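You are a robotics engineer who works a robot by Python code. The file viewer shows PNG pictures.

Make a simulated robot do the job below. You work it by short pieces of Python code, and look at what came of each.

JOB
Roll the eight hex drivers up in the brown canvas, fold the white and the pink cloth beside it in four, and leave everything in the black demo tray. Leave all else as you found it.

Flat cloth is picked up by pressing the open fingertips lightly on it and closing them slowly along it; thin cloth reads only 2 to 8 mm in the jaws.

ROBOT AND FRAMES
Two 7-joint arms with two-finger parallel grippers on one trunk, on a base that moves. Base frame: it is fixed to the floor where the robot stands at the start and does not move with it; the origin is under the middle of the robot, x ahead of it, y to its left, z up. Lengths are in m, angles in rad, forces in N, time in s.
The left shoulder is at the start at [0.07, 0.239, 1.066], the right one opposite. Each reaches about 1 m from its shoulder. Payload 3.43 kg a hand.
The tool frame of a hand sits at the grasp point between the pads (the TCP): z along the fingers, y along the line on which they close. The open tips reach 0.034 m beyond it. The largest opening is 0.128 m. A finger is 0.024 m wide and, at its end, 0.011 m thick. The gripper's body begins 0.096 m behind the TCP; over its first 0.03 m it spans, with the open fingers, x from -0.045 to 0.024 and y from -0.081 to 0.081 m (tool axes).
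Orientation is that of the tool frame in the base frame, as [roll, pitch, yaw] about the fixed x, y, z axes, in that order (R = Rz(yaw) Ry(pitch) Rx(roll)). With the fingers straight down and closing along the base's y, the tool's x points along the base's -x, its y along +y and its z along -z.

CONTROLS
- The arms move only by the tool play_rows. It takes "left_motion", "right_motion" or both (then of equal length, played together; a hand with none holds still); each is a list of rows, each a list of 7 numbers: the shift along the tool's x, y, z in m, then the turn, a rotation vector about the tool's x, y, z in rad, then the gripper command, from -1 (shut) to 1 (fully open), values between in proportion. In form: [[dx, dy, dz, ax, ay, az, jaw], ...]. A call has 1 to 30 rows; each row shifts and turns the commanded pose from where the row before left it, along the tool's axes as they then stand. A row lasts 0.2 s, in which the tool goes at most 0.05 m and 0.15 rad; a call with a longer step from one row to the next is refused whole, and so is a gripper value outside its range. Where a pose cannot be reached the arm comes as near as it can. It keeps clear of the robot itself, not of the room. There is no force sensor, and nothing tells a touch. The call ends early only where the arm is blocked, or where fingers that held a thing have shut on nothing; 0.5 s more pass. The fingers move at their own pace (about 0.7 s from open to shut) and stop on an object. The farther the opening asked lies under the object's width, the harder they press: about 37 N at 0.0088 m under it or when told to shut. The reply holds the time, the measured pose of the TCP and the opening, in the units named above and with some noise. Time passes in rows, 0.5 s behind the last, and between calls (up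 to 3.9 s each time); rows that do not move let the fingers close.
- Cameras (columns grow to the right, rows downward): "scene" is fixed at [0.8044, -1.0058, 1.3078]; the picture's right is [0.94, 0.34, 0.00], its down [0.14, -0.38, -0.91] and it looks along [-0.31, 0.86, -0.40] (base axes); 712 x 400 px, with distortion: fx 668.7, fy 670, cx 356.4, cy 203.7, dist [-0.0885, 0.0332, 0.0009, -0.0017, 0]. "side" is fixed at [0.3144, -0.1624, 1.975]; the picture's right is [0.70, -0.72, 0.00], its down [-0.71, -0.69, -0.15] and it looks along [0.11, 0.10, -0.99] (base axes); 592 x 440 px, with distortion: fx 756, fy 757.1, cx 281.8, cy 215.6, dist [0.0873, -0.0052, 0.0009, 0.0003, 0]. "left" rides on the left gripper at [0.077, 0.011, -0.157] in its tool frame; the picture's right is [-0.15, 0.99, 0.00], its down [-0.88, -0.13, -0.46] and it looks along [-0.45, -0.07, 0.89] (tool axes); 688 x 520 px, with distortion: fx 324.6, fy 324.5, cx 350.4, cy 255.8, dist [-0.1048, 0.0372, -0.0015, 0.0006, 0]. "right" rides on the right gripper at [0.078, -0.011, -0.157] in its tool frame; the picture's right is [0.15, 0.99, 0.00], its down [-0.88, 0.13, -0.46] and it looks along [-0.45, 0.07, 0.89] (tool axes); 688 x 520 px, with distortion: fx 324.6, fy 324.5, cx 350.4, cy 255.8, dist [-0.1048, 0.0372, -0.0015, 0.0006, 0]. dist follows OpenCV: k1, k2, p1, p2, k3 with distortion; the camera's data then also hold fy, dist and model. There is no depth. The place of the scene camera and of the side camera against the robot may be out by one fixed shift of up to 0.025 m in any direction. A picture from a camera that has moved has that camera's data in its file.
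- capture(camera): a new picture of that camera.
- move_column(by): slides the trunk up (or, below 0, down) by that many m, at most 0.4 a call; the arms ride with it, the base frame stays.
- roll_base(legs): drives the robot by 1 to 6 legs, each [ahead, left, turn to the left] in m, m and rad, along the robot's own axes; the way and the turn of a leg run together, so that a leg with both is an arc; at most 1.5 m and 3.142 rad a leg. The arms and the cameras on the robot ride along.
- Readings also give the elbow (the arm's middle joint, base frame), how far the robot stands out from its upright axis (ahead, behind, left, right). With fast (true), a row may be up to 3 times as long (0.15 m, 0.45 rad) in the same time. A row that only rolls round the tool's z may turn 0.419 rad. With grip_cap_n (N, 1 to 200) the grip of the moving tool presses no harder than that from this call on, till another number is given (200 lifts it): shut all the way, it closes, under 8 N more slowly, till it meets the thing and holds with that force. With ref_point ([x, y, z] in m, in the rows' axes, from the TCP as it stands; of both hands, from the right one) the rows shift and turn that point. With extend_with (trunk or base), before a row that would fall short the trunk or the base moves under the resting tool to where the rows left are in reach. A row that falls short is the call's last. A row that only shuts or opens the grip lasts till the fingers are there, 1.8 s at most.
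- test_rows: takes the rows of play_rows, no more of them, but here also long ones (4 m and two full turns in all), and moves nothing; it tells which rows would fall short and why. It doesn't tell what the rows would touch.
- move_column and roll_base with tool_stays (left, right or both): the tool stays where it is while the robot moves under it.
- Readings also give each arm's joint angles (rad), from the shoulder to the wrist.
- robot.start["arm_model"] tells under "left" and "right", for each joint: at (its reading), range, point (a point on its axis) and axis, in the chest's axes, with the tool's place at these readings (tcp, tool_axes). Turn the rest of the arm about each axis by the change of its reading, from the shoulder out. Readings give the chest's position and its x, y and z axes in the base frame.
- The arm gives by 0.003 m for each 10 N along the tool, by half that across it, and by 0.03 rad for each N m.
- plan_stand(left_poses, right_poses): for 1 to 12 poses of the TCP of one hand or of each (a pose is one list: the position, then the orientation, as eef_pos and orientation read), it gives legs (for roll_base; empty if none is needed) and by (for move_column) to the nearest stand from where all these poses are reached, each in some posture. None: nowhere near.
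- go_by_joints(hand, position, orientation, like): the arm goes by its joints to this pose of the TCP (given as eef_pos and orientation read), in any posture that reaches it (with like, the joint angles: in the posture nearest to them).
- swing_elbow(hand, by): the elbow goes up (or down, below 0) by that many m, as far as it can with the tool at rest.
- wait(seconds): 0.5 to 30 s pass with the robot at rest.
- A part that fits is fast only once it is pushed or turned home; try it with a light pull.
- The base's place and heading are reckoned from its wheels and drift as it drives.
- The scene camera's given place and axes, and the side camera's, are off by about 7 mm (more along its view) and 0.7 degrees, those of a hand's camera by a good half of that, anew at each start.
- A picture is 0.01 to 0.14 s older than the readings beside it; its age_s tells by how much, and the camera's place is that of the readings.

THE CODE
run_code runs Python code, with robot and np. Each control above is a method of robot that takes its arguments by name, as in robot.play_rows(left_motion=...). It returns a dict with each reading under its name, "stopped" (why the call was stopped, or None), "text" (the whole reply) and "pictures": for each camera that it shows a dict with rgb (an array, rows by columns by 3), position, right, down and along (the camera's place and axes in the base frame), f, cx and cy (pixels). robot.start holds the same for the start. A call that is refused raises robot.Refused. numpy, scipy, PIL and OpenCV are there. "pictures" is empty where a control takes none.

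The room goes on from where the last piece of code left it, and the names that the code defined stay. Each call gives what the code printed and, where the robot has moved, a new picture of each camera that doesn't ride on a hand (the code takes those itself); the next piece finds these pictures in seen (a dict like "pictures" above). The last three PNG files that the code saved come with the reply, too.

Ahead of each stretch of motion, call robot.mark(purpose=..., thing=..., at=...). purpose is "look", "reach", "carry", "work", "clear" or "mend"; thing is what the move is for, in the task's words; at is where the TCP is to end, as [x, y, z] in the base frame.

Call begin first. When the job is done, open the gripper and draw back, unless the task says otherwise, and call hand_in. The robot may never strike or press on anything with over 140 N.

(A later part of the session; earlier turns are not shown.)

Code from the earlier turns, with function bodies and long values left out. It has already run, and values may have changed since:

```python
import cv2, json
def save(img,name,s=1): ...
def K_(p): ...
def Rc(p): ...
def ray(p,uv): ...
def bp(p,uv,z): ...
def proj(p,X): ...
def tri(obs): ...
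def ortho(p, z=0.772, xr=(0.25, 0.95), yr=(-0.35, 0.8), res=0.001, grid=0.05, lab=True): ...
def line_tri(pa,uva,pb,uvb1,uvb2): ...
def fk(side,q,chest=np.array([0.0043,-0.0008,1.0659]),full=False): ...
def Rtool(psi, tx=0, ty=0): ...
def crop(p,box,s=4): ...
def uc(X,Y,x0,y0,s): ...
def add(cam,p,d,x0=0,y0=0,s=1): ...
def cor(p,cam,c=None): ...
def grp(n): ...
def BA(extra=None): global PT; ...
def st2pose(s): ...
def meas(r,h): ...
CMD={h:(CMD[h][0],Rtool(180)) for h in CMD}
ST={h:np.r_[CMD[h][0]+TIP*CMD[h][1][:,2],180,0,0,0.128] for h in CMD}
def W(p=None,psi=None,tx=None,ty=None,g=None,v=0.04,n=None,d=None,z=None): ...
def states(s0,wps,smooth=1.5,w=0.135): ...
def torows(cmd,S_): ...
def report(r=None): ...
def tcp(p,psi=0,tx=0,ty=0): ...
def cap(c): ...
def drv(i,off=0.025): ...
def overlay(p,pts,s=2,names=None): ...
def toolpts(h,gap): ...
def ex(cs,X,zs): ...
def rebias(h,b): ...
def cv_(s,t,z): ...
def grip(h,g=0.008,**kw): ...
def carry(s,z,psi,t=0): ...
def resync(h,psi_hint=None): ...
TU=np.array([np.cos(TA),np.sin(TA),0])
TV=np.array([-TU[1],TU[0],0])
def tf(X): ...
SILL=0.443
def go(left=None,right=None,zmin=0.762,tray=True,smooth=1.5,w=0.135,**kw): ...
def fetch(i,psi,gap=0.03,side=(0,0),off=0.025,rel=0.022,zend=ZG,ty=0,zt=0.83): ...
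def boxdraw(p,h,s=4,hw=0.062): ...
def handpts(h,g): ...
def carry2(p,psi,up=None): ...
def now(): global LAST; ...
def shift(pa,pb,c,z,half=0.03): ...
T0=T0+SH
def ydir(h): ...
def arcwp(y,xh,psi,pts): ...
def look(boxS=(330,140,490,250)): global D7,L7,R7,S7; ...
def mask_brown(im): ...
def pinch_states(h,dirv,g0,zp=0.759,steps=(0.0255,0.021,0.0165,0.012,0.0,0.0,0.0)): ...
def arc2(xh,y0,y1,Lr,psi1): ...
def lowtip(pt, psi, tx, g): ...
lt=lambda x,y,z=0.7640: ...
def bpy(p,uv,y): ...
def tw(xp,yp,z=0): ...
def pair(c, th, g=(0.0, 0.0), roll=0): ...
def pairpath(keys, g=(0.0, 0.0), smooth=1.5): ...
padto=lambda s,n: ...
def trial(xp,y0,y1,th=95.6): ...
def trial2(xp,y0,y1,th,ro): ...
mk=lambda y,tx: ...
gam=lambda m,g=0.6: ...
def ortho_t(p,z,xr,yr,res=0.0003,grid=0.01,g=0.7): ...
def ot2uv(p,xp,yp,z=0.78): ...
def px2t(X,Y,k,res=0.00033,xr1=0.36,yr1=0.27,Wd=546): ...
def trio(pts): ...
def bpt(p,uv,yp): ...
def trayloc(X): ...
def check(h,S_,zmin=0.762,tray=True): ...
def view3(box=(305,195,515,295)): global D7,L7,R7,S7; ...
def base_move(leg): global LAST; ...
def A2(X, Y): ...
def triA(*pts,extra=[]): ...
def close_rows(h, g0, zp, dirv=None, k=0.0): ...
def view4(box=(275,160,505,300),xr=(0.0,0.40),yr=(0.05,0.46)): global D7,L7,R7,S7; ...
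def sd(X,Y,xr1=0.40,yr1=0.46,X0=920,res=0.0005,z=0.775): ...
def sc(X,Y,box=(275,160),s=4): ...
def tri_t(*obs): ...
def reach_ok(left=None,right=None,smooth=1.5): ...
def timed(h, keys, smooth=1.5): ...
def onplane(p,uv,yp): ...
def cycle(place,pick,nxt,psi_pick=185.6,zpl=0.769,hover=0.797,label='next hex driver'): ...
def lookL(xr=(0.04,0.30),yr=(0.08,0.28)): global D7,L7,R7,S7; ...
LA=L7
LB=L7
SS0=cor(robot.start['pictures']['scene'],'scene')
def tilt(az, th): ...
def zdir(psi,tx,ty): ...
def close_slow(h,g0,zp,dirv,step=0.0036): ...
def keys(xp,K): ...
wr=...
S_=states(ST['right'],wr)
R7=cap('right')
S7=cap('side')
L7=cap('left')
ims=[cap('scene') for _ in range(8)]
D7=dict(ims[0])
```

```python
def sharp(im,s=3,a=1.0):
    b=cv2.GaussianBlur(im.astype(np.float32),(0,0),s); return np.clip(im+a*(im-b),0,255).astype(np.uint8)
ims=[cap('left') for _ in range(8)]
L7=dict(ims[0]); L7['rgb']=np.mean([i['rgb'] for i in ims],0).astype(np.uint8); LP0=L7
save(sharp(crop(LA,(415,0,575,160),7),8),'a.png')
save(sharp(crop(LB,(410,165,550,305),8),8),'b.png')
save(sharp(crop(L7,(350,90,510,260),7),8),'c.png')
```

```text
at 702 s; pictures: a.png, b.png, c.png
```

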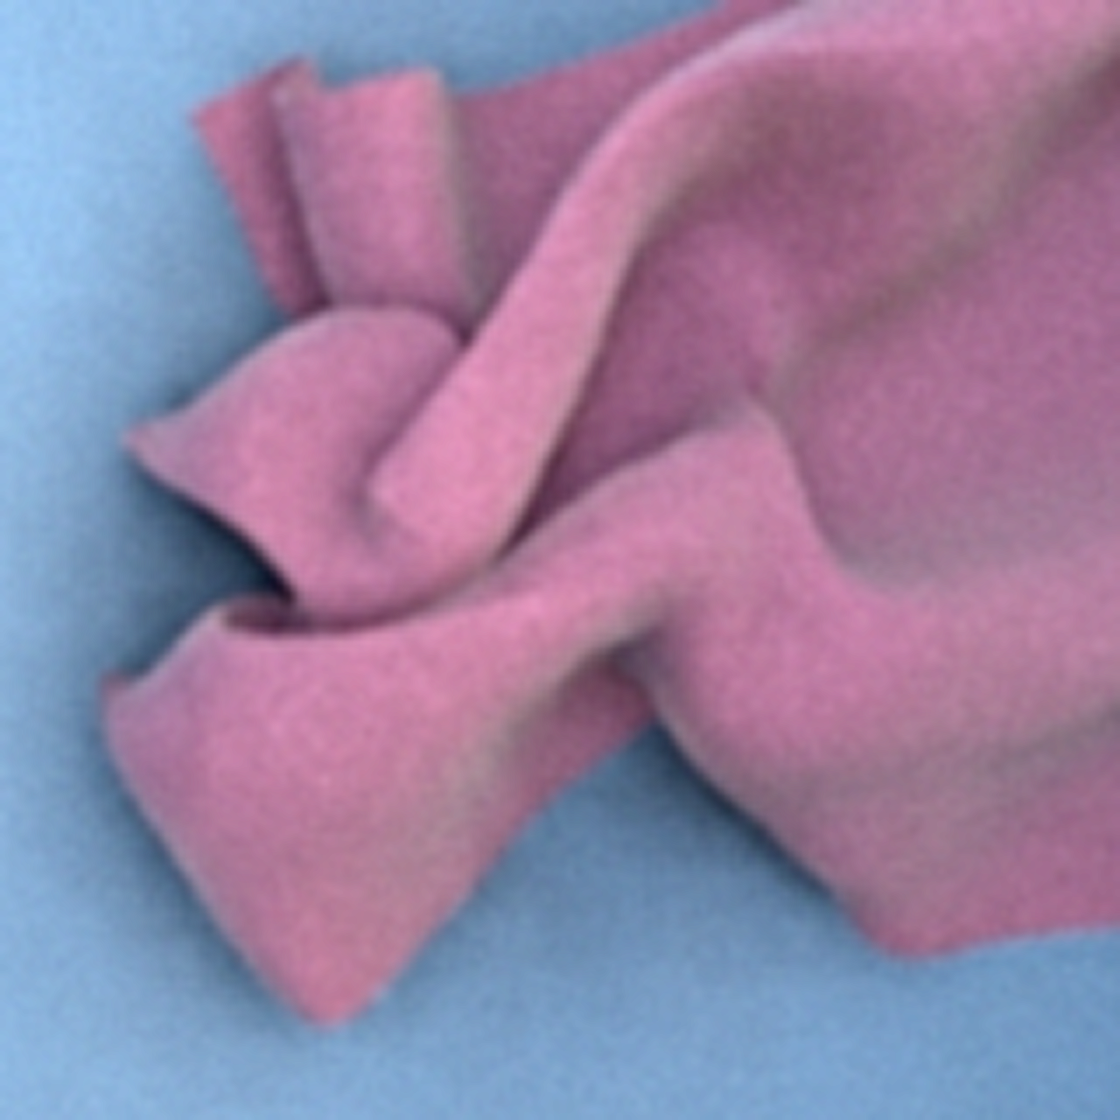

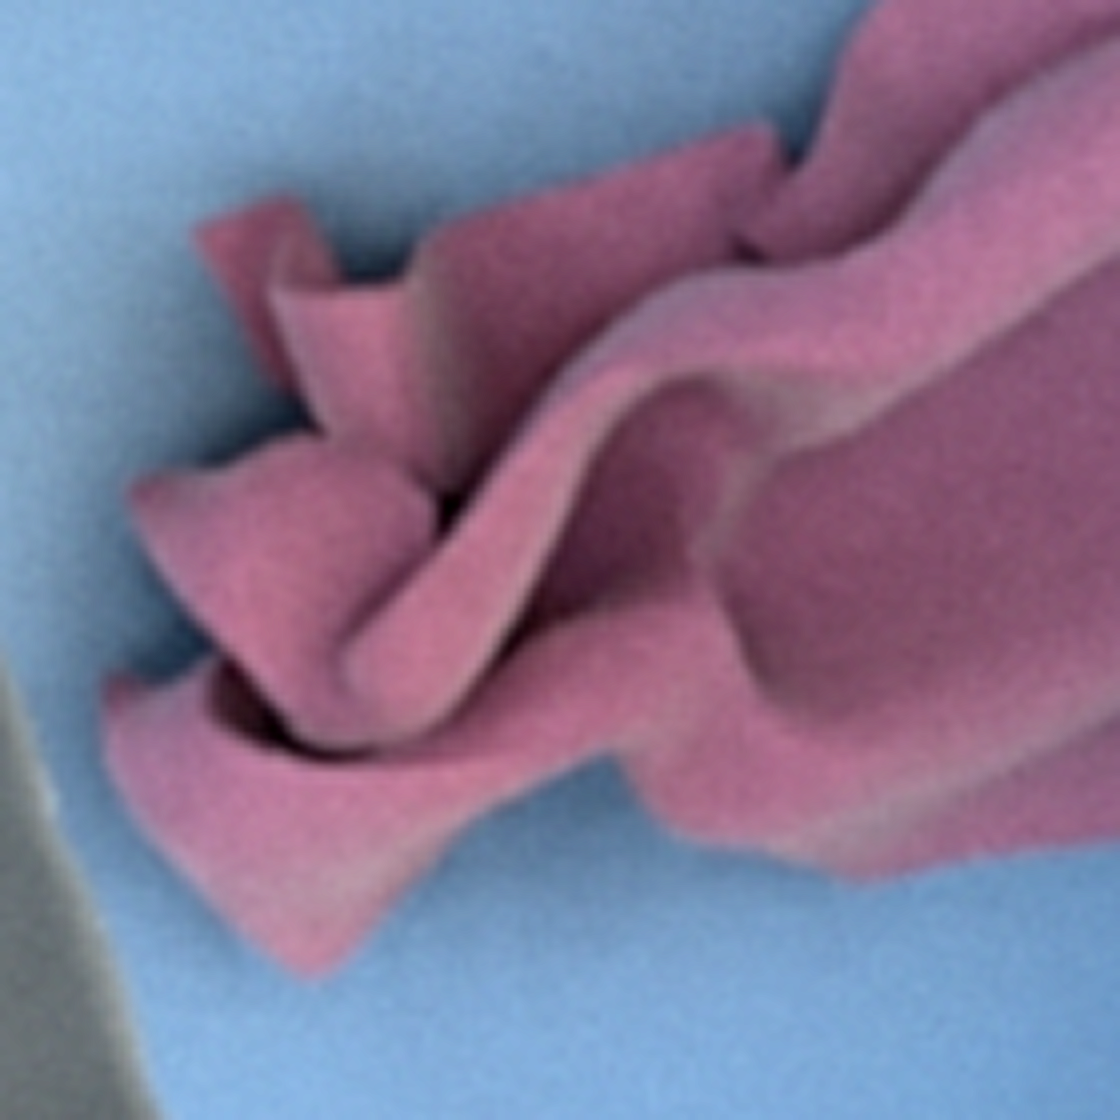

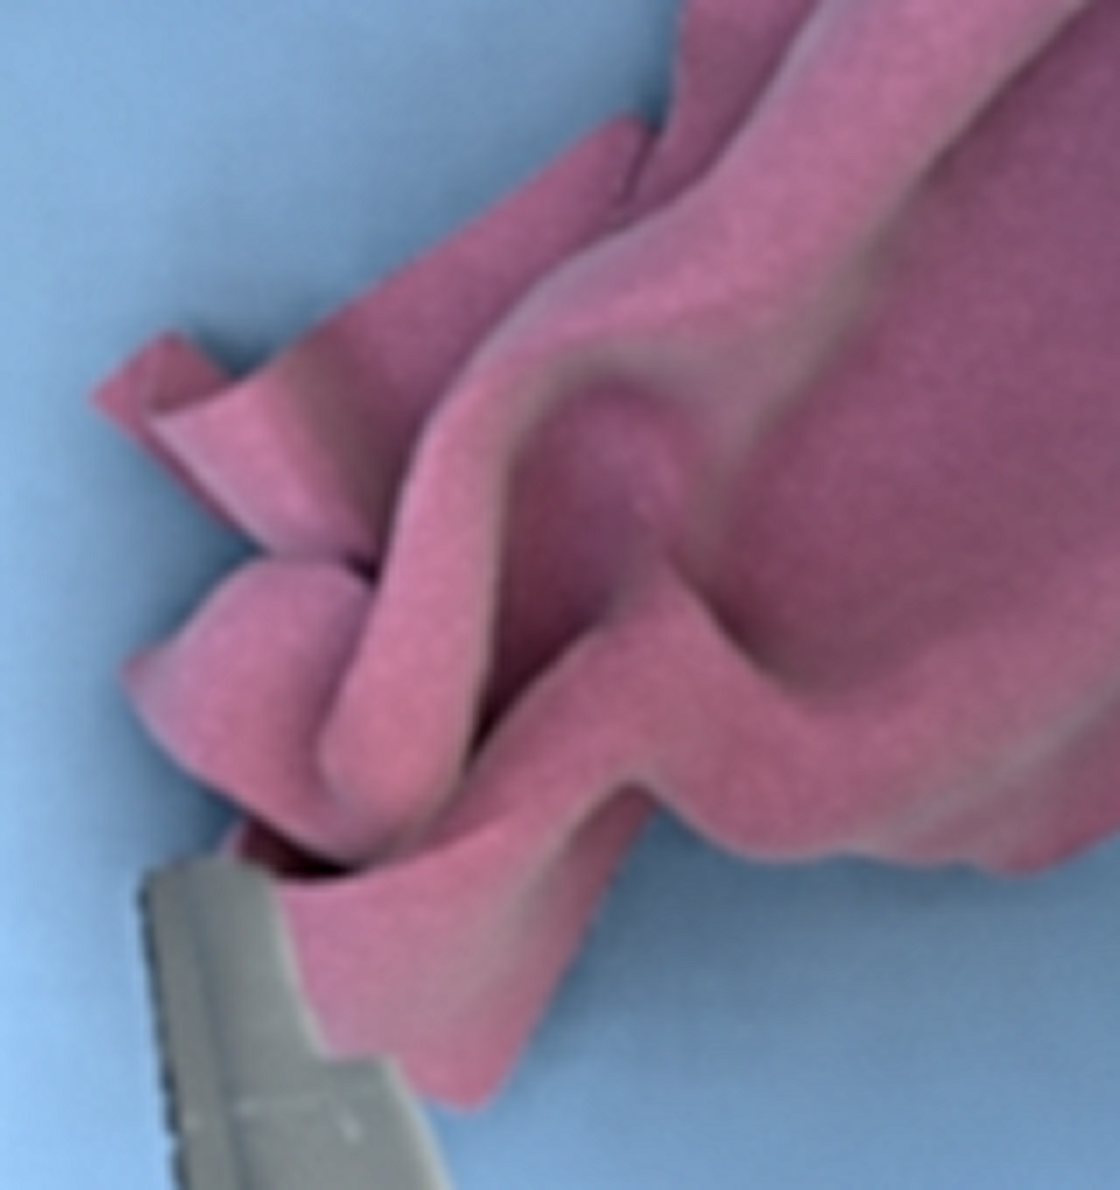

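```python
a=lambda X,Y:(LA,uc(X,Y,415,0,7)); b=lambda X,Y:(LB,uc(X,Y,410,165,8)); c=lambda X,Y:(LP0,uc(X,Y,350,90,7)); d=lambda X,Y:(D7,uc(X,Y,455,125,10))
P={}
P['C2']=tri_t(a(190,115),b(190,235),c(90,400))
P['C2 fold']=tri_t(a(308,58),b(290,192),c(175,330))
P['pleat top near']=tri_t(a(275,88),b(275,290),c(150,410))
P['pleat top far']=tri_t(a(435,68),b(405,290),c(245,385))
P['left pleat']=tri_t(b(765,120),c(630,115))
P['P3']=tri_t(a(125,440),b(128,490),c(122,672))
P['tuck']=tri_t(a(103,680),b(105,680))
P['lip']=tri_t(a(218,610),b(210,705))
P['C1']=tri_t(a(330,1025),b(310,980),c(475,1108))
P['C1d']=tri_t(a(330,1025),b(310,980),c(475,1108),d(262,468))
P['P1']=tri_t(a(910,958),b(865,882),c(1025,876),d(650,535))
for k,v in P.items(): print(k,v)
e=lambda X,Y:(LP0,uc(X,Y,340,0,4))
for k,uv in (('C3',(615,-8)),('C4',(988,712))): print(k,tf(bp(LP0,e(*uv)[1],0.761)))
print(T0,TU,TV,SILL)
```

```text
C2 (array([0.2956, 0.6897, 0.7609]), [(np.float64(-0.0), np.float64(0.8)), (np.float64(0.3), np.float64(0.7)), (np.float64(-0.7), np.float64(-1.2))])
C2 fold (array([0.3088, 0.6937, 0.7619]), [(np.float64(-0.9), np.float64(0.9)), (np.float64(0.8), np.float64(1.0)), (np.float64(-0.6), np.float64(-1.6))])
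pleat top near (array([0.3015, 0.6881, 0.7792]), [(np.float64(1.2), np.float64(1.1)), (np.float64(-0.1), np.float64(0.1)), (np.float64(-1.4), np.float64(-0.7))])
pleat top far (array([0.3148, 0.6877, 0.7876]), [(np.float64(-1.3), np.float64(-0.3)), (np.float64(-0.3), np.float64(1.5)), (np.float64(1.0), np.float64(-1.8))])
left pleat (array([0.3711, 0.694 , 0.7555]), [(np.float64(-0.7), np.float64(0.9)), (np.float64(0.5), np.float64(-1.3))])
P3 (array([0.2861, 0.6556, 0.7612]), [(np.float64(0.0), np.float64(0.4)), (np.float64(0.0), np.float64(0.7)), (np.float64(-0.4), np.float64(-1.1))])
tuck (array([0.282 , 0.6281, 0.7607]), [(np.float64(0.0), np.float64(-0.0)), (np.float64(-0.0), np.float64(-0.0))])
lip (array([0.2912, 0.6351, 0.7847]), [(np.float64(0.2), np.float64(-0.0)), (np.float64(-0.2), np.float64(-0.0))])
C1 (array([0.308 , 0.5818, 0.7725]), [(np.float64(0.2), np.float64(0.5)), (np.float64(0.2), np.float64(0.3)), (np.float64(-0.7), np.float64(-0.7))])
C1d (array([0.3083, 0.5802, 0.7691]), [(np.float64(-0.6), np.float64(1.5)), (np.float64(-0.3), np.float64(-0.2)), (np.float64(-0.5), np.float64(-0.9)), (np.float64(0.6), np.float64(-0.3))])
P1 (array([0.3922, 0.5791, 0.761 ]), [(np.float64(-1.0), np.float64(0.7)), (np.float64(-1.1), np.float64(0.6)), (np.float64(0.5), np.float64(-1.3)), (np.float64(0.6), np.float64(-0.3))])
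C3 [0.4314 0.7522 0.761 ]
C4 [0.4825 0.5798 0.761 ]
[ 0.3678 -0.2572  0.    ] [0.9952 0.0976 0.    ] [-0.0976  0.9952  0.    ] 0.443
at 702 s; pictures: none, as the robot has not moved
```

```python
am=robot.start['arm_model']
print([j['range'] for j in am['right']['joints']] if isinstance(am['right'],dict) and 'joints' in am['right'] else am['right'])
o1=ortho_t(LP0,0.761,(0.34,0.52),(0.55,0.79),0.00025,0.01,0.9); o2=ortho_t(LB,0.761,(0.34,0.52),(0.55,0.79),0.00025,0.01,0.9)
save(np.hstack([o1,o2]),'a.png')
for psi,th in((185.6,40),(195.6,42),(195.6,48),(200,50)):
    wr=[W(p=tw(0.25,0.40,0.90),psi=150,tx=0,ty=0,g=0.04),W(p=tw(0.42,0.585,0.83),psi=psi,**tilt(psi-180,th)),W(p=tw(0.468,0.592,0.77))]
    S_=states(ST['right'],wr); print(psi,th,check('right',S_,0.755)[:2],reach_ok(right=wr))
```

```text
{'at': [1.89211, 1.01648, -1.53362, 2.26456, -1.2432, 1.69716, -1.86977], 'range': [[-1.15192, 2.96706], [-0.40143, 2.56563], [-2.56563, 2.56563], [0.03491, 2.51327], [-2.86234, 2.86234], [-2.00713, 2.00713], [-3.00197, 3.00197]], 'point': [[0.0657, -0.1625, 0.0008], [0.0657, -0.2386, 0.0008], [0.1298, -0.3479, 0.0225], [0.3052, -0.5856, 0.0832], [0.3656, -0.4939, 0.1076], [0.4322, -0.2768, 0.1368], [0.4326, -0.2769, 0.0818]], 'axis': [[0.0, -1.0, 0.0008], [0.3197, -0.0007, -0.9475], [0.4987, -0.8501, 0.1689], [-0.3494, -0.0188, 0.9368], [0.291, 0.9482, 0.1276], [-0.9557, 0.2942, -0.007], [0.0072, -0.0006, -1.0]], 'slides': [False, False, False, False, False, False, False], 'tcp': [0.4339, -0.277, -0.0992], 'tool_axes': [[-1.0, -0.0002, -0.0072], [-0.0002, 1.0, -0.0006], [0.0072, -0.0006, -1.0]]}
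18 rows right hand would fall short: row 15, 16, 17, 18 (row 15: the arm would meet the other arm; short by 0.009 m and 0.035 rad; the last pose is in reach with the trunk moved by 0.05 m; with extend_with the robot looks for a place from which the rows are in reach)
185.6 40 [] False
195.6 42 [] True
195.6 48 [] True
200 50 [] True
at 702 s; pictures: scene, side, a.png
```

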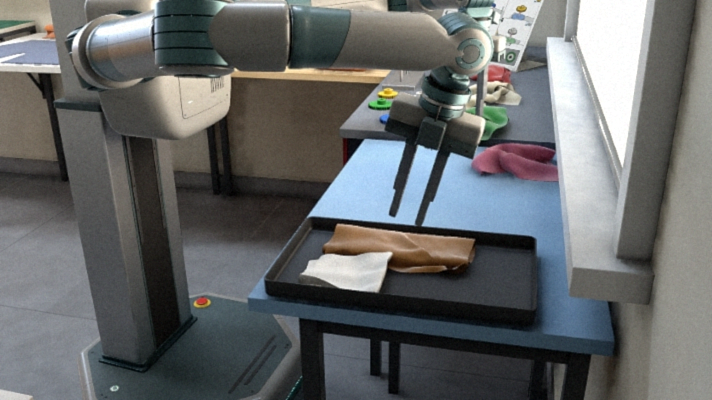

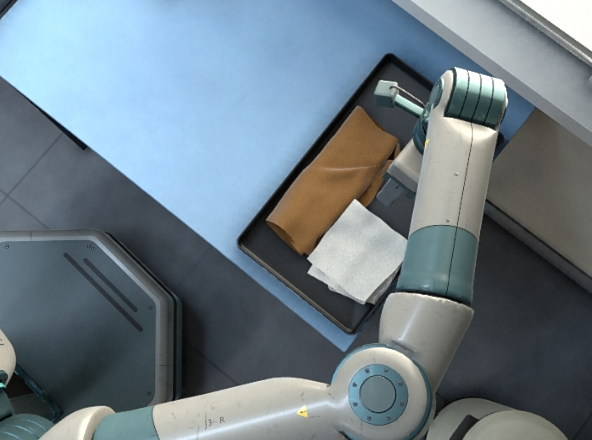

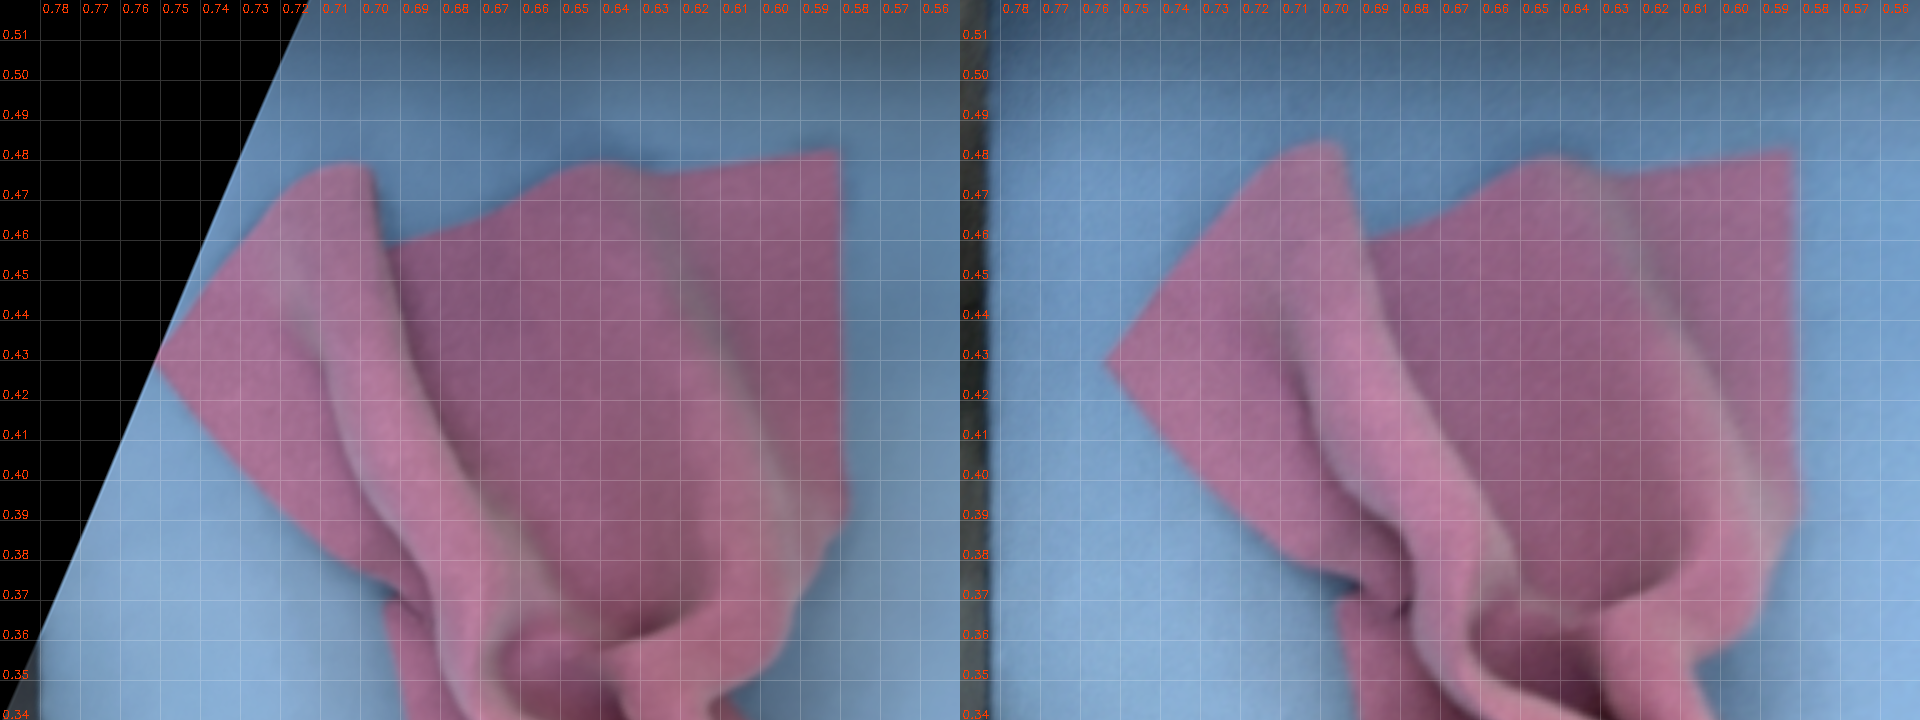

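```python
def lowtip(cx,cy,zc,psi,th):
    # tip so that the lowest fingertip edge (-x tool side) is at table point (cx,cy,zc)
    t=tilt(psi,th); Rm=Rtool(psi,t['tx'],t['ty']); return tw(cx,cy,zc)+0.012*Rm[:,0]
PR,THR=18.6,40; PL,THL=-14.4,28
dR=np.array([np.cos(np.radians(PR-5.6+90)),np.sin(np.radians(PR-5.6+90))]); dL=-np.array([np.cos(np.radians(PL-5.6+90)),np.sin(np.radians(PL-5.6+90))])
cR=np.array([0.467,0.587])+0.019*dR; cL=np.array([0.43,0.752])+(0.008+0.019)*dL
print(cR,cL,dR,dL)
gR=lowtip(*cR,0.7585,PR,THR); gL=lowtip(*cL,0.7585,PL,THL); print(tf(gR),tf(gL))
preR=gR+np.array([-0.012,-0.003,0.036]); preL=gL+np.array([-0.008,0.003,0.04])
wr=[W(p=tw(0.30,0.40,0.89),psi=45,**tilt(PR,18),g=0.038,v=0.045),W(p=preR+np.array([-0.04,-0.025,0.035]),psi=PR,**tilt(PR,THR),v=0.04),W(p=preR,v=0.025)]
wl=[W(p=preL+np.array([-0.035,0.005,0.04]),psi=PL,**tilt(PL,THL),g=0.038),W(p=preL,v=0.025)]
SR=states(ST['right'],wr); SL=states(ST['left'],wl); print(len(SR),len(SL),check('right',SR),check('left',SL))
print(reach_ok(left=wl,right=wr))
print(check('right',states(SR[-1],[W(p=gR)]),0.758),check('left',states(SL[-1],[W(p=gL)]),0.758))
print(reach_ok(left=np.vstack([padto(SL,len(SR)),states(SL[-1],[W(p=gL+[0,0,0.003],n=3)])]),right=np.vstack([SR,states(SR[-1],[W(p=gR+[0,0,0.003],n=3)])])))
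```

```text
[0.4627 0.6055] [0.4208 0.7266] [-0.225   0.9744] [-0.342  -0.9397]
[0.4717 0.6076 0.7662] [0.4307 0.723  0.7641]
18 17 [] []
True
[] []
True
at 702 s; pictures: scene, side
```

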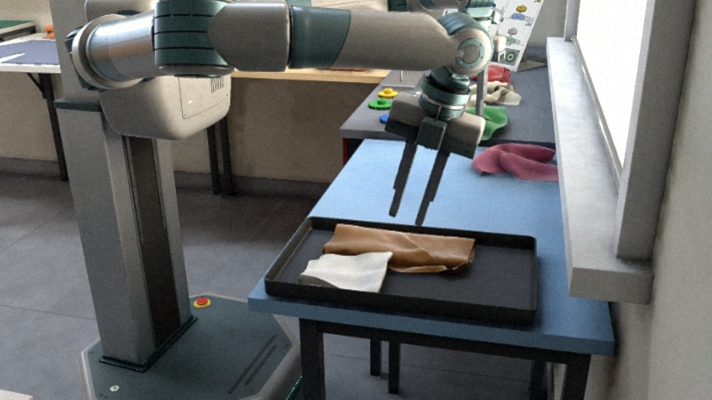

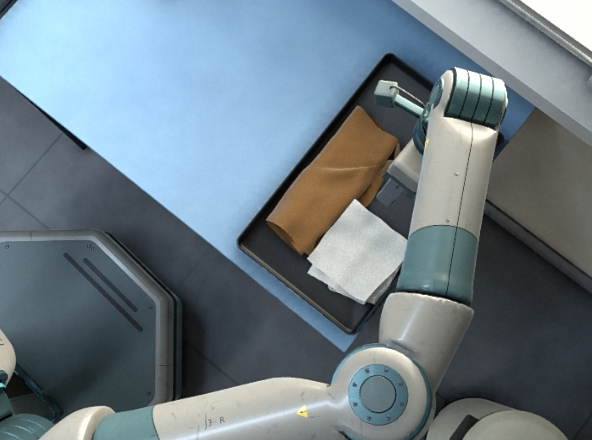

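```python
def st(x,y,z,psi,th,g=0.0,az=None):
    t=tilt(psi if az is None else az,th); return np.r_[tw(x,y,z),psi,t['tx'],t['ty'],g]
KR=[SR[5],SR[11],SR[-1],st(0.41,0.56,0.86,14,40),st(0.37,0.46,1.0,10,40),st(0.36,0.36,1.03,10,40),st(0.23,0.36,0.89,10,30),st(0.35,0.36,0.775,10,40)]
KL=[SL[5],SL[11],SL[-1],st(0.38,0.71,0.86,-30,28),st(0.345,0.635,0.975,-50,28),st(0.335,0.535,1.005,-55,28),st(0.205,0.535,0.865,-55,28),st(0.32,0.535,0.775,-55,28)]
print(robot.test_rows(left_motion=torows(CMD['left'],np.array(KL)),right_motion=torows(CMD['right'],np.array(KR)))['text'])
```

```text
left hand would fall short: row 5, 6, 7, 8 (row 5: joint 7 at its end (1 is at the shoulder); short by 0.114 m and 0.297 rad; another posture of the arm reaches the last pose; with extend_with the robot looks for a place from which the rows are in reach)
at 702 s; pictures: scene, side
```

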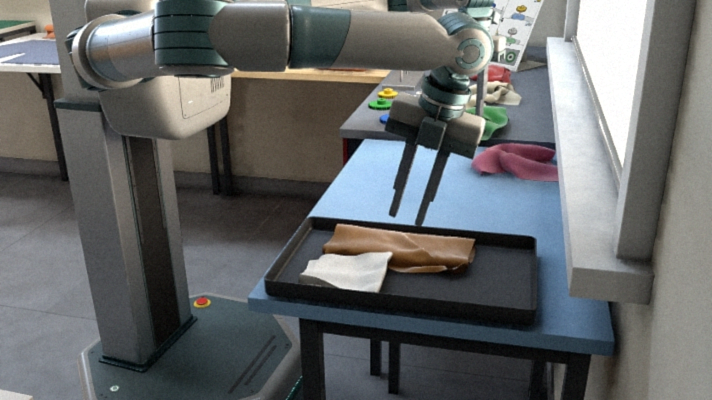

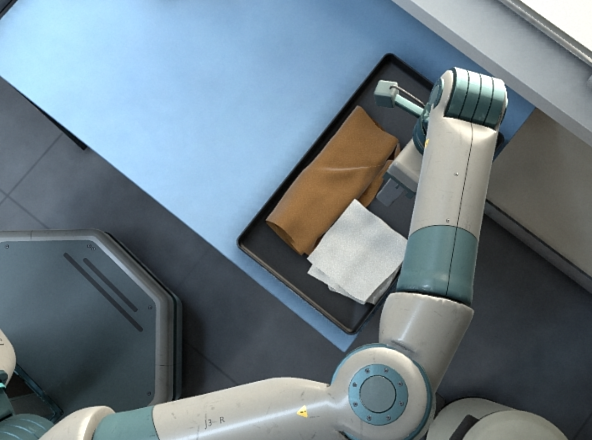

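```python
KL=[st(0.33,0.70,0.86,125,15,0.038,-14.4),st(0.385,0.73,0.84,165.6,33,0.038,-14.4),st(0.43,0.723,0.768,165.6,33,0.038,-14.4),st(0.38,0.71,0.86,150,33,0,-30),st(0.345,0.635,0.975,130,30,0,-50),st(0.335,0.535,1.005,125,30,0,-55),st(0.205,0.535,0.865,125,30,0,-55),st(0.32,0.535,0.775,125,33,0,-55)]
print(robot.test_rows(left_motion=torows(CMD['left'],np.array(KL)),right_motion=torows(CMD['right'],np.array(KR)))['text'])
p_,Rm=st2pose(KL[2]); X=tf(p_+handpts('left',0.038)@Rm.T); print(X[(X[:,1]>0.765)].round(3))
im=crop(D7,(440,70,560,160),8).copy()
for x in(0.24,0.30,0.36):
    for y in (0.78,0.82):
        pts=[(proj(D7,tw(x,y,z))-[440,70]+0.5)*8 for z in(0.78,0.80,0.82,0.84)]
        for q in pts: cv2.circle(im,tuple(int(v) for v in q),3,(255,0,0) if y==0.78 else (255,255,0),-1)
im0=crop(SS0,(440,70,560,160),8)
save(np.hstack([gam(im,0.8),gam(im0,0.8)]),'a.png')
save(np.hstack([crop(LB,(340,0,540,140),4),crop(LP0,(190,0,390,140),4)]),'b.png')
```

```text
every row is in reach
[[0.419 0.766 0.828]
 [0.404 0.772 0.853]
 [0.389 0.777 0.879]
 [0.41  0.77  0.822]
 [0.395 0.775 0.847]
 [0.379 0.781 0.872]
 [0.416 0.768 0.79 ]
 [0.4   0.773 0.815]
 [0.385 0.779 0.84 ]
 [0.37  0.784 0.865]
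 [0.418 0.786 0.902]
 [0.411 0.789 0.913]
 [0.402 0.792 0.927]
 [0.39  0.796 0.947]
 [0.363 0.806 0.864]
 [0.356 0.808 0.876]
 [0.348 0.811 0.889]
 [0.336 0.816 0.909]
 [0.306 0.8   0.877]
 [0.283 0.808 0.915]
 [0.275 0.811 0.855]
 [0.252 0.82  0.893]
 [0.286 0.775 0.912]
 [0.271 0.781 0.937]
 [0.25  0.788 0.971]
 [0.23  0.796 1.004]
 [0.31  0.804 0.92 ]
 [0.294 0.81  0.945]
 [0.274 0.817 0.979]
 [0.254 0.825 1.012]
 [0.343 0.808 0.939]
 [0.327 0.814 0.964]
 [0.307 0.821 0.998]
 [0.286 0.828 1.031]
 [0.366 0.784 0.958]
 [0.35  0.79  0.984]
 [0.33  0.797 1.017]
 [0.309 0.805 1.051]
 [0.309 0.767 1.059]
 [0.404 0.8   0.89 ]
 [0.397 0.803 0.902]
 [0.389 0.806 0.915]
 [0.377 0.811 0.935]
 [0.366 0.814 0.864]
 [0.359 0.817 0.876]
 [0.351 0.82  0.889]
 [0.339 0.824 0.909]]
at 702 s; pictures: scene, side, a.png, b.png
```

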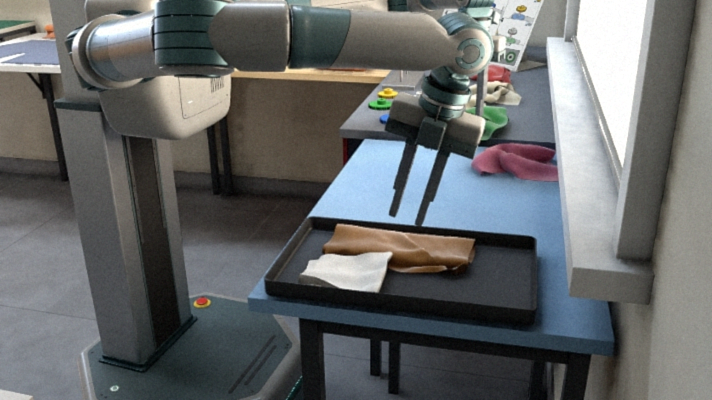

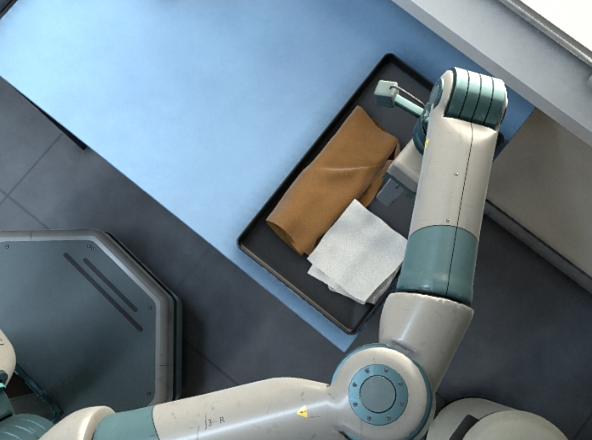

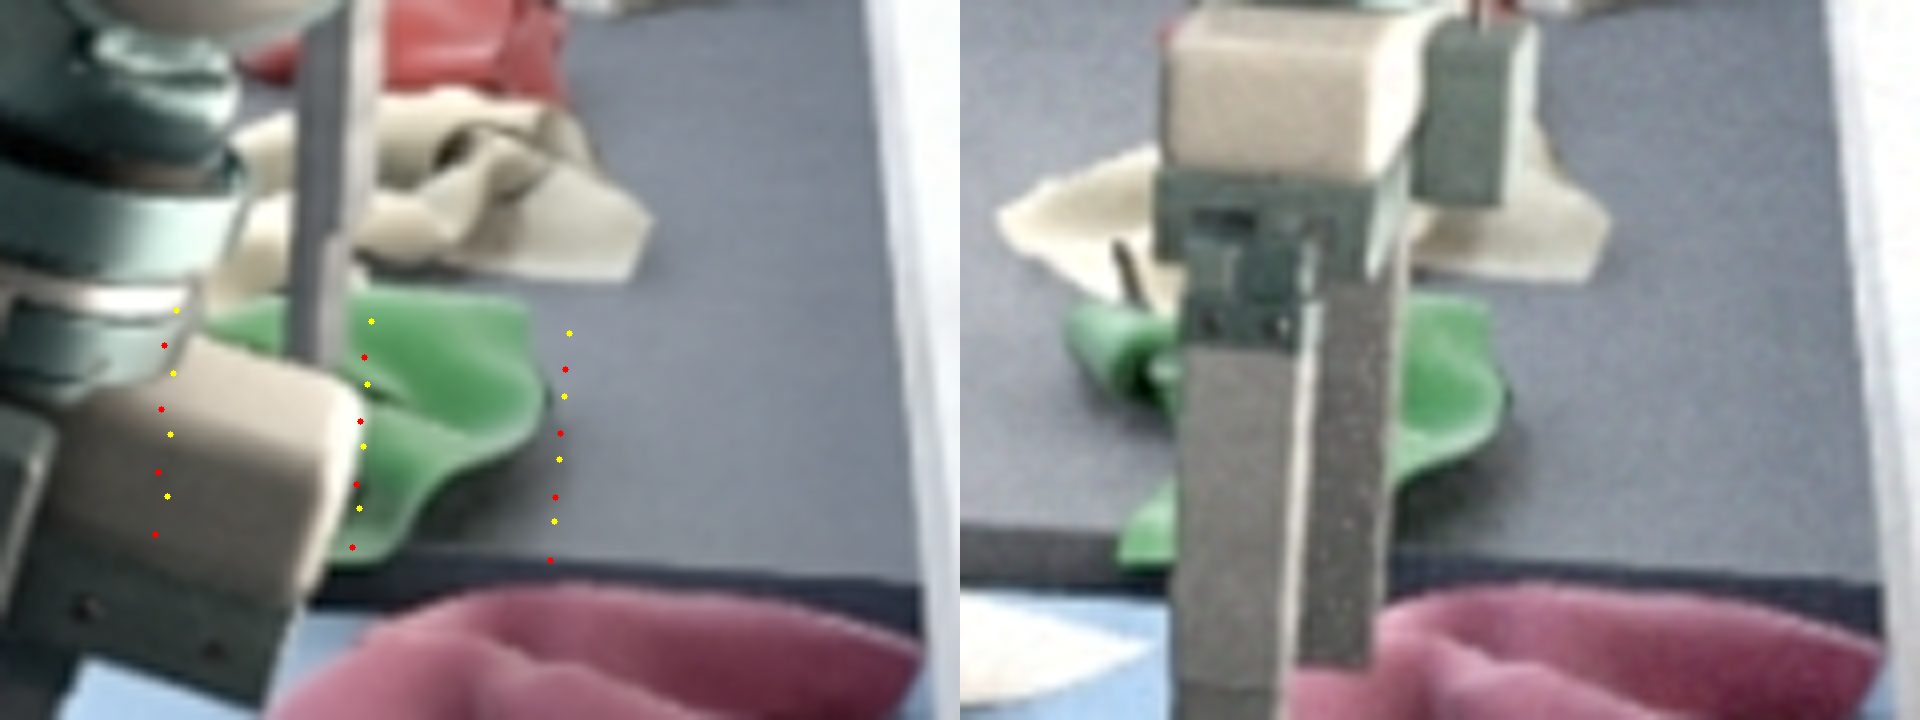

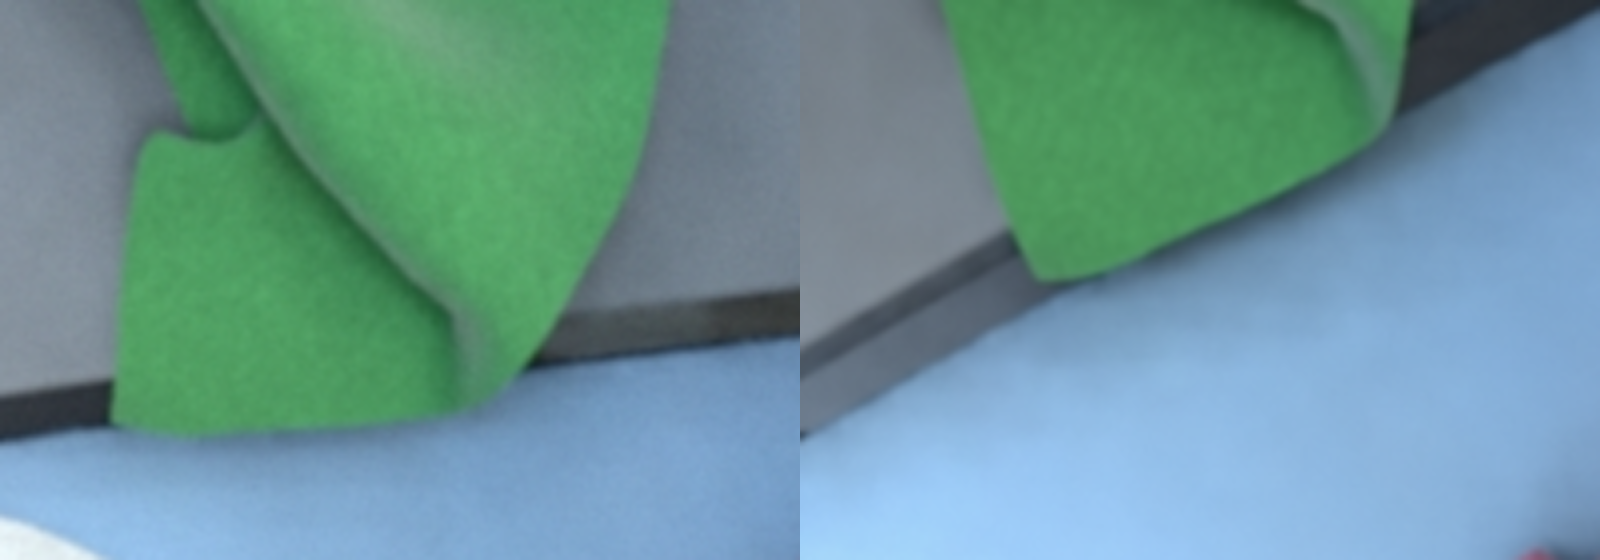

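```python
THL=33
gL=lowtip(*cL,0.7585,PL,THL); preL=gL+np.array([-0.008,0.003,0.04])
wl=[W(p=preL+np.array([-0.035,0.005,0.04]),psi=PL+180,**tilt(PL,THL),g=0.038),W(p=preL,v=0.025)]
SL=states(ST['left'],wl); print(len(SL),check('left',SL),reach_ok(left=wl,right=wr))
robot.mark(purpose='reach',thing='pink cloth',at=tcp(gR,PR,**tilt(PR,THR)))
go(left=wl,right=wr)
R7=cap('right');L7=cap('left')
save(np.hstack([gam(R7['rgb'],0.8),gam(L7['rgb'],0.8)]),'a.png',1.35)
o1=ortho_t(R7,0.761,(0.36,0.52),(0.55,0.79),0.00025,0.01,0.9); o2=ortho_t(L7,0.761,(0.36,0.52),(0.55,0.79),0.00025,0.01,0.9)
save(np.hstack([o1,o2]),'b.png')
```

```text
16 [] True
18 rows
left tip [0.7173 0.5071 0.806 ] err mm [-0.1 -0.4  1. ] rot mrad [-1.  2. -1.] gap 0.0389 q [1.415, 0.857, -1.403, 1.56, 1.208, -1.1, 0.489]
right tip [0.7661 0.39   0.8031] err mm [ 0.2 -0.4  0.8] rot mrad [-1. -0. -3.] gap 0.038 q [1.663, -0.204, -1.974, 0.897, -1.84, 0.84, 1.033]
t 706.4 chest [-0.0728, 0.1859, 1.0657] stopped None
at 706 s; pictures: scene, side, a.png, b.png
```

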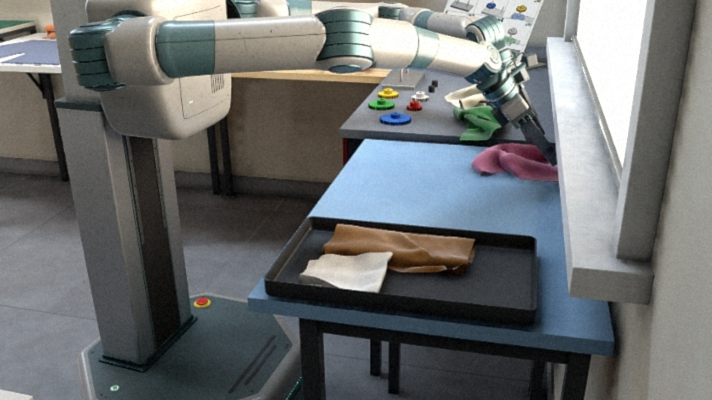

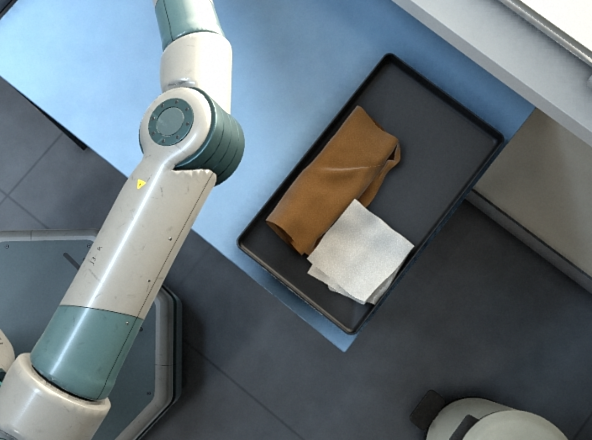

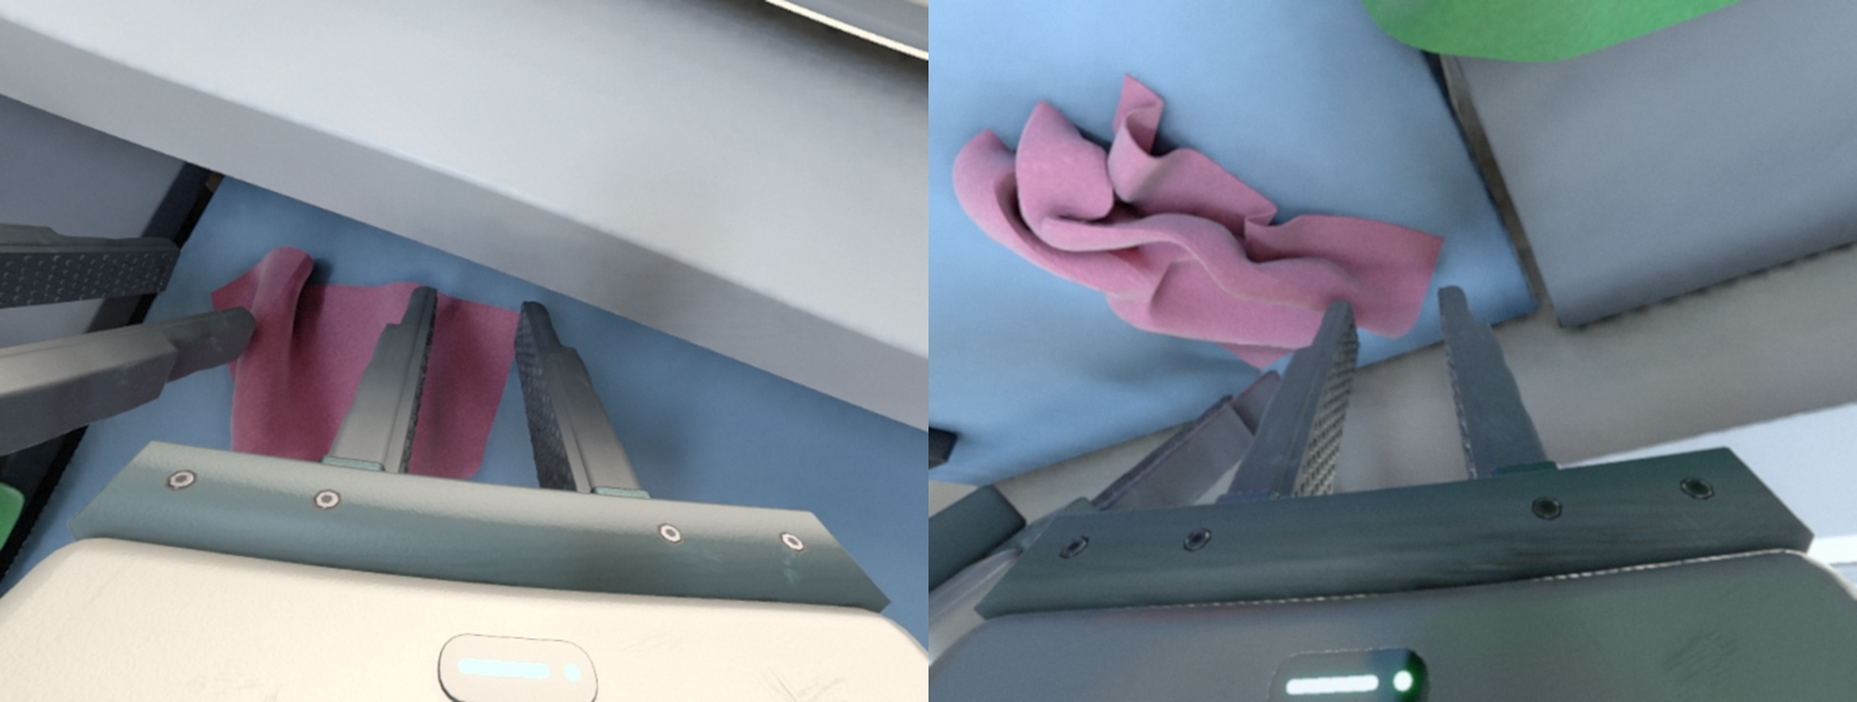

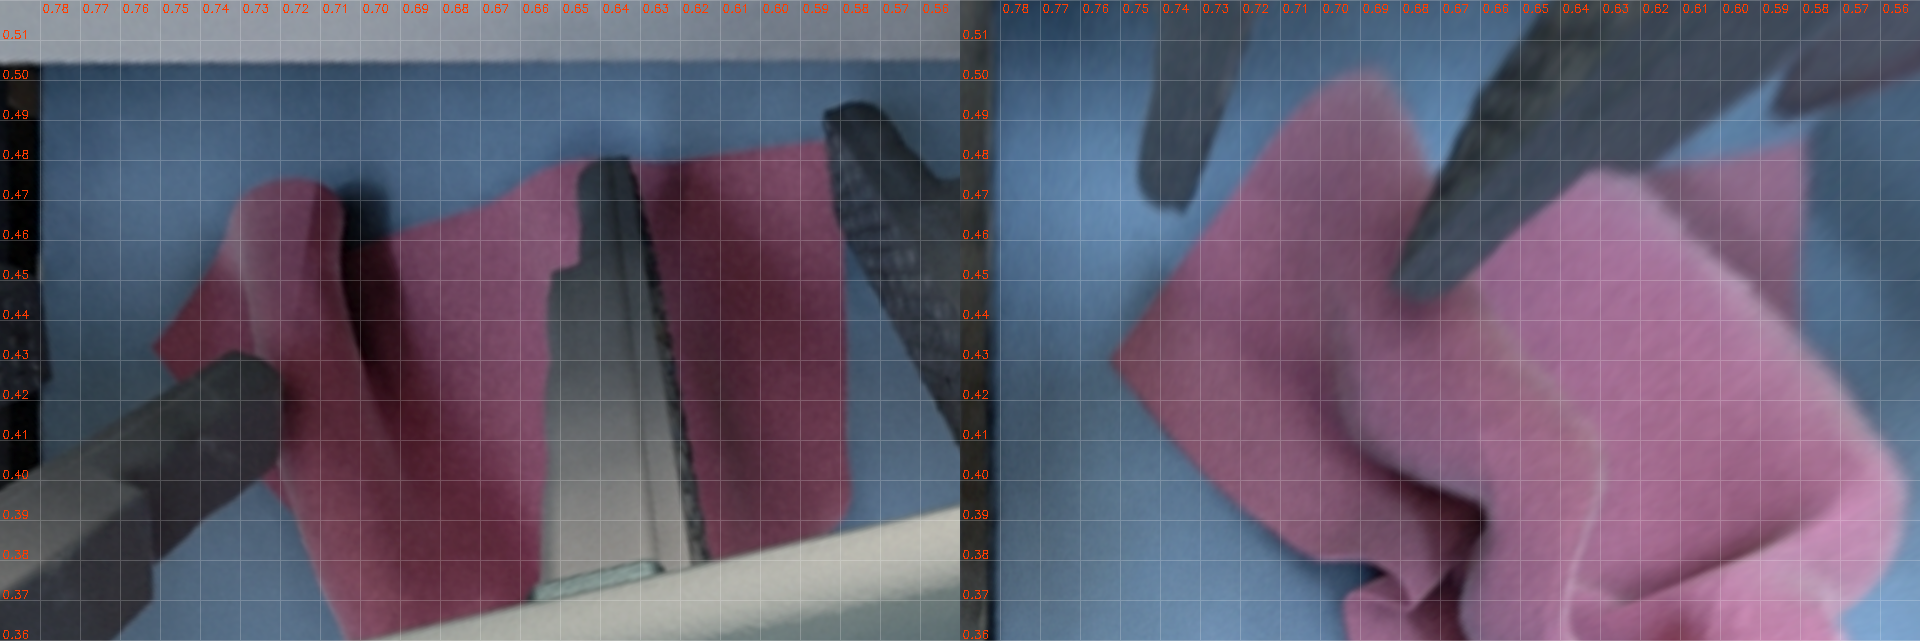

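```python
cR=np.array([0.470,0.5865])+0.019*dR; cL=np.array([0.4305,0.7525])+(0.007+0.019)*dL
gR=lowtip(*cR,0.7585,PR,THR); gL=lowtip(*cL,0.7585,PL,THL)
dLb=dL[0]*TU+dL[1]*TV; dRb=dR[0]*TU+dR[1]*TV
wl=[W(p=gL-0.011*dLb+[0,0,0.010],n=2),W(p=gL+[0,0,0.004],n=1.5),W(p=gL,n=1)]
wr=[W(p=gR+[0,0,0.008],n=3),W(p=gR,n=1.5)]
print(reach_ok(left=wl,right=wr))
go(left=wl,right=wr,zmin=0.758)
R7=cap('right');L7=cap('left')
save(np.hstack([gam(crop(R7,(130,150,470,340),3),0.7),gam(crop(L7,(200,100,480,290),3),0.7)]),'a.png')
```

```text
True
6 rows
left tip [0.726  0.5055 0.7677] err mm [-0.3 -0.4  2.5] rot mrad [-2. -5. -0.] gap 0.038 q [1.354, 0.833, -1.408, 1.515, 1.164, -1.035, 0.482]
right tip [0.7818 0.3923 0.769 ] err mm [ 0.7 -0.9  2.7] rot mrad [ 0. -4. -3.] gap 0.038 q [1.581, -0.253, -1.977, 0.747, -1.833, 0.794, 0.946]
t 708.4 chest [-0.0738, 0.1856, 1.0657] stopped None
at 708 s; pictures: scene, side, a.png
```

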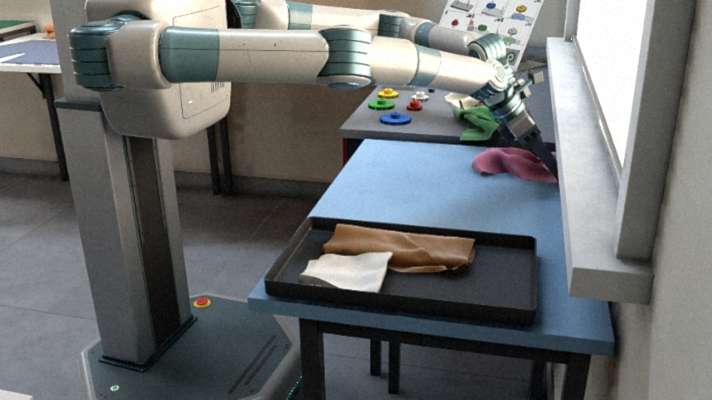

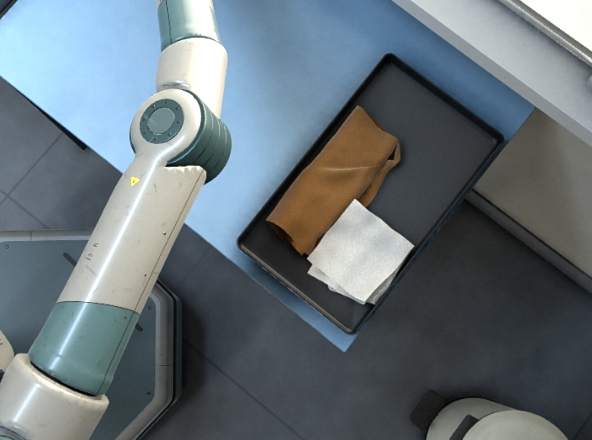

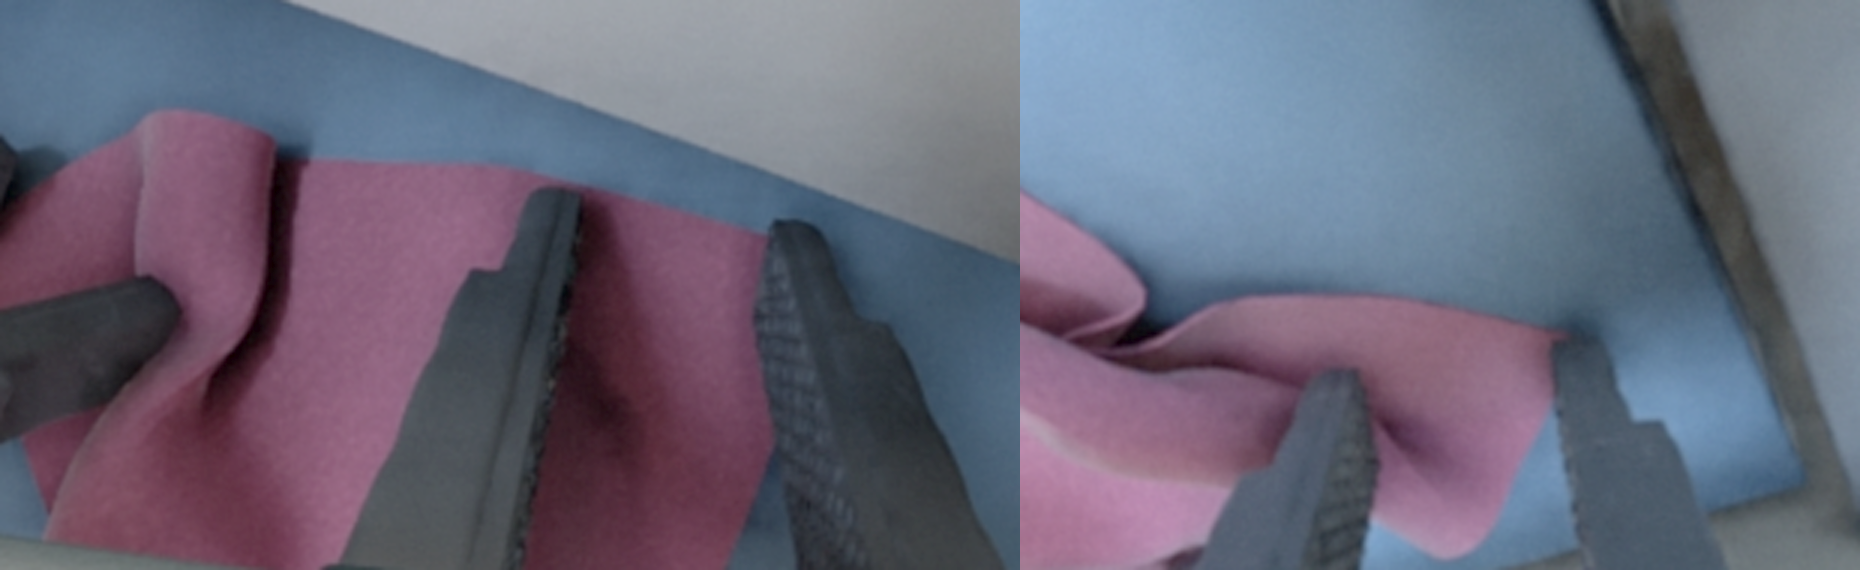

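```python
robot.mark(purpose='work',thing='pink cloth',at=tcp(gR,PR,**tilt(PR,THR)))
SL=close_slow('left',0.038,gL[2]-0.0005,-dLb,0.0055); SR=close_slow('right',0.038,gR[2]-0.0005,[0,0,0],0.0055)
go(left=SL,right=SR,zmin=0.7575)
R7=cap('right');L7=cap('left')
save(np.hstack([gam(crop(R7,(130,150,470,340),3),0.7),gam(crop(L7,(200,100,480,290),3),0.7)]),'a.png')
```

```text
7 rows
left tip [0.7304 0.522  0.7678] err mm [-0.2 -1.   2.5] rot mrad [ 0. -5. -2.] gap 0.002 q [1.351, 0.845, -1.398, 1.482, 1.19, -1.023, 0.428]
right tip [0.7817 0.3923 0.769 ] err mm [ 0.5 -0.9  2.5] rot mrad [-0. -7. -4.] gap 0.0023 q [1.583, -0.251, -1.981, 0.752, -1.841, 0.792, 0.956]
t 710.5 chest [-0.0738, 0.1856, 1.0657] stopped None
at 711 s; pictures: scene, side, a.png
```

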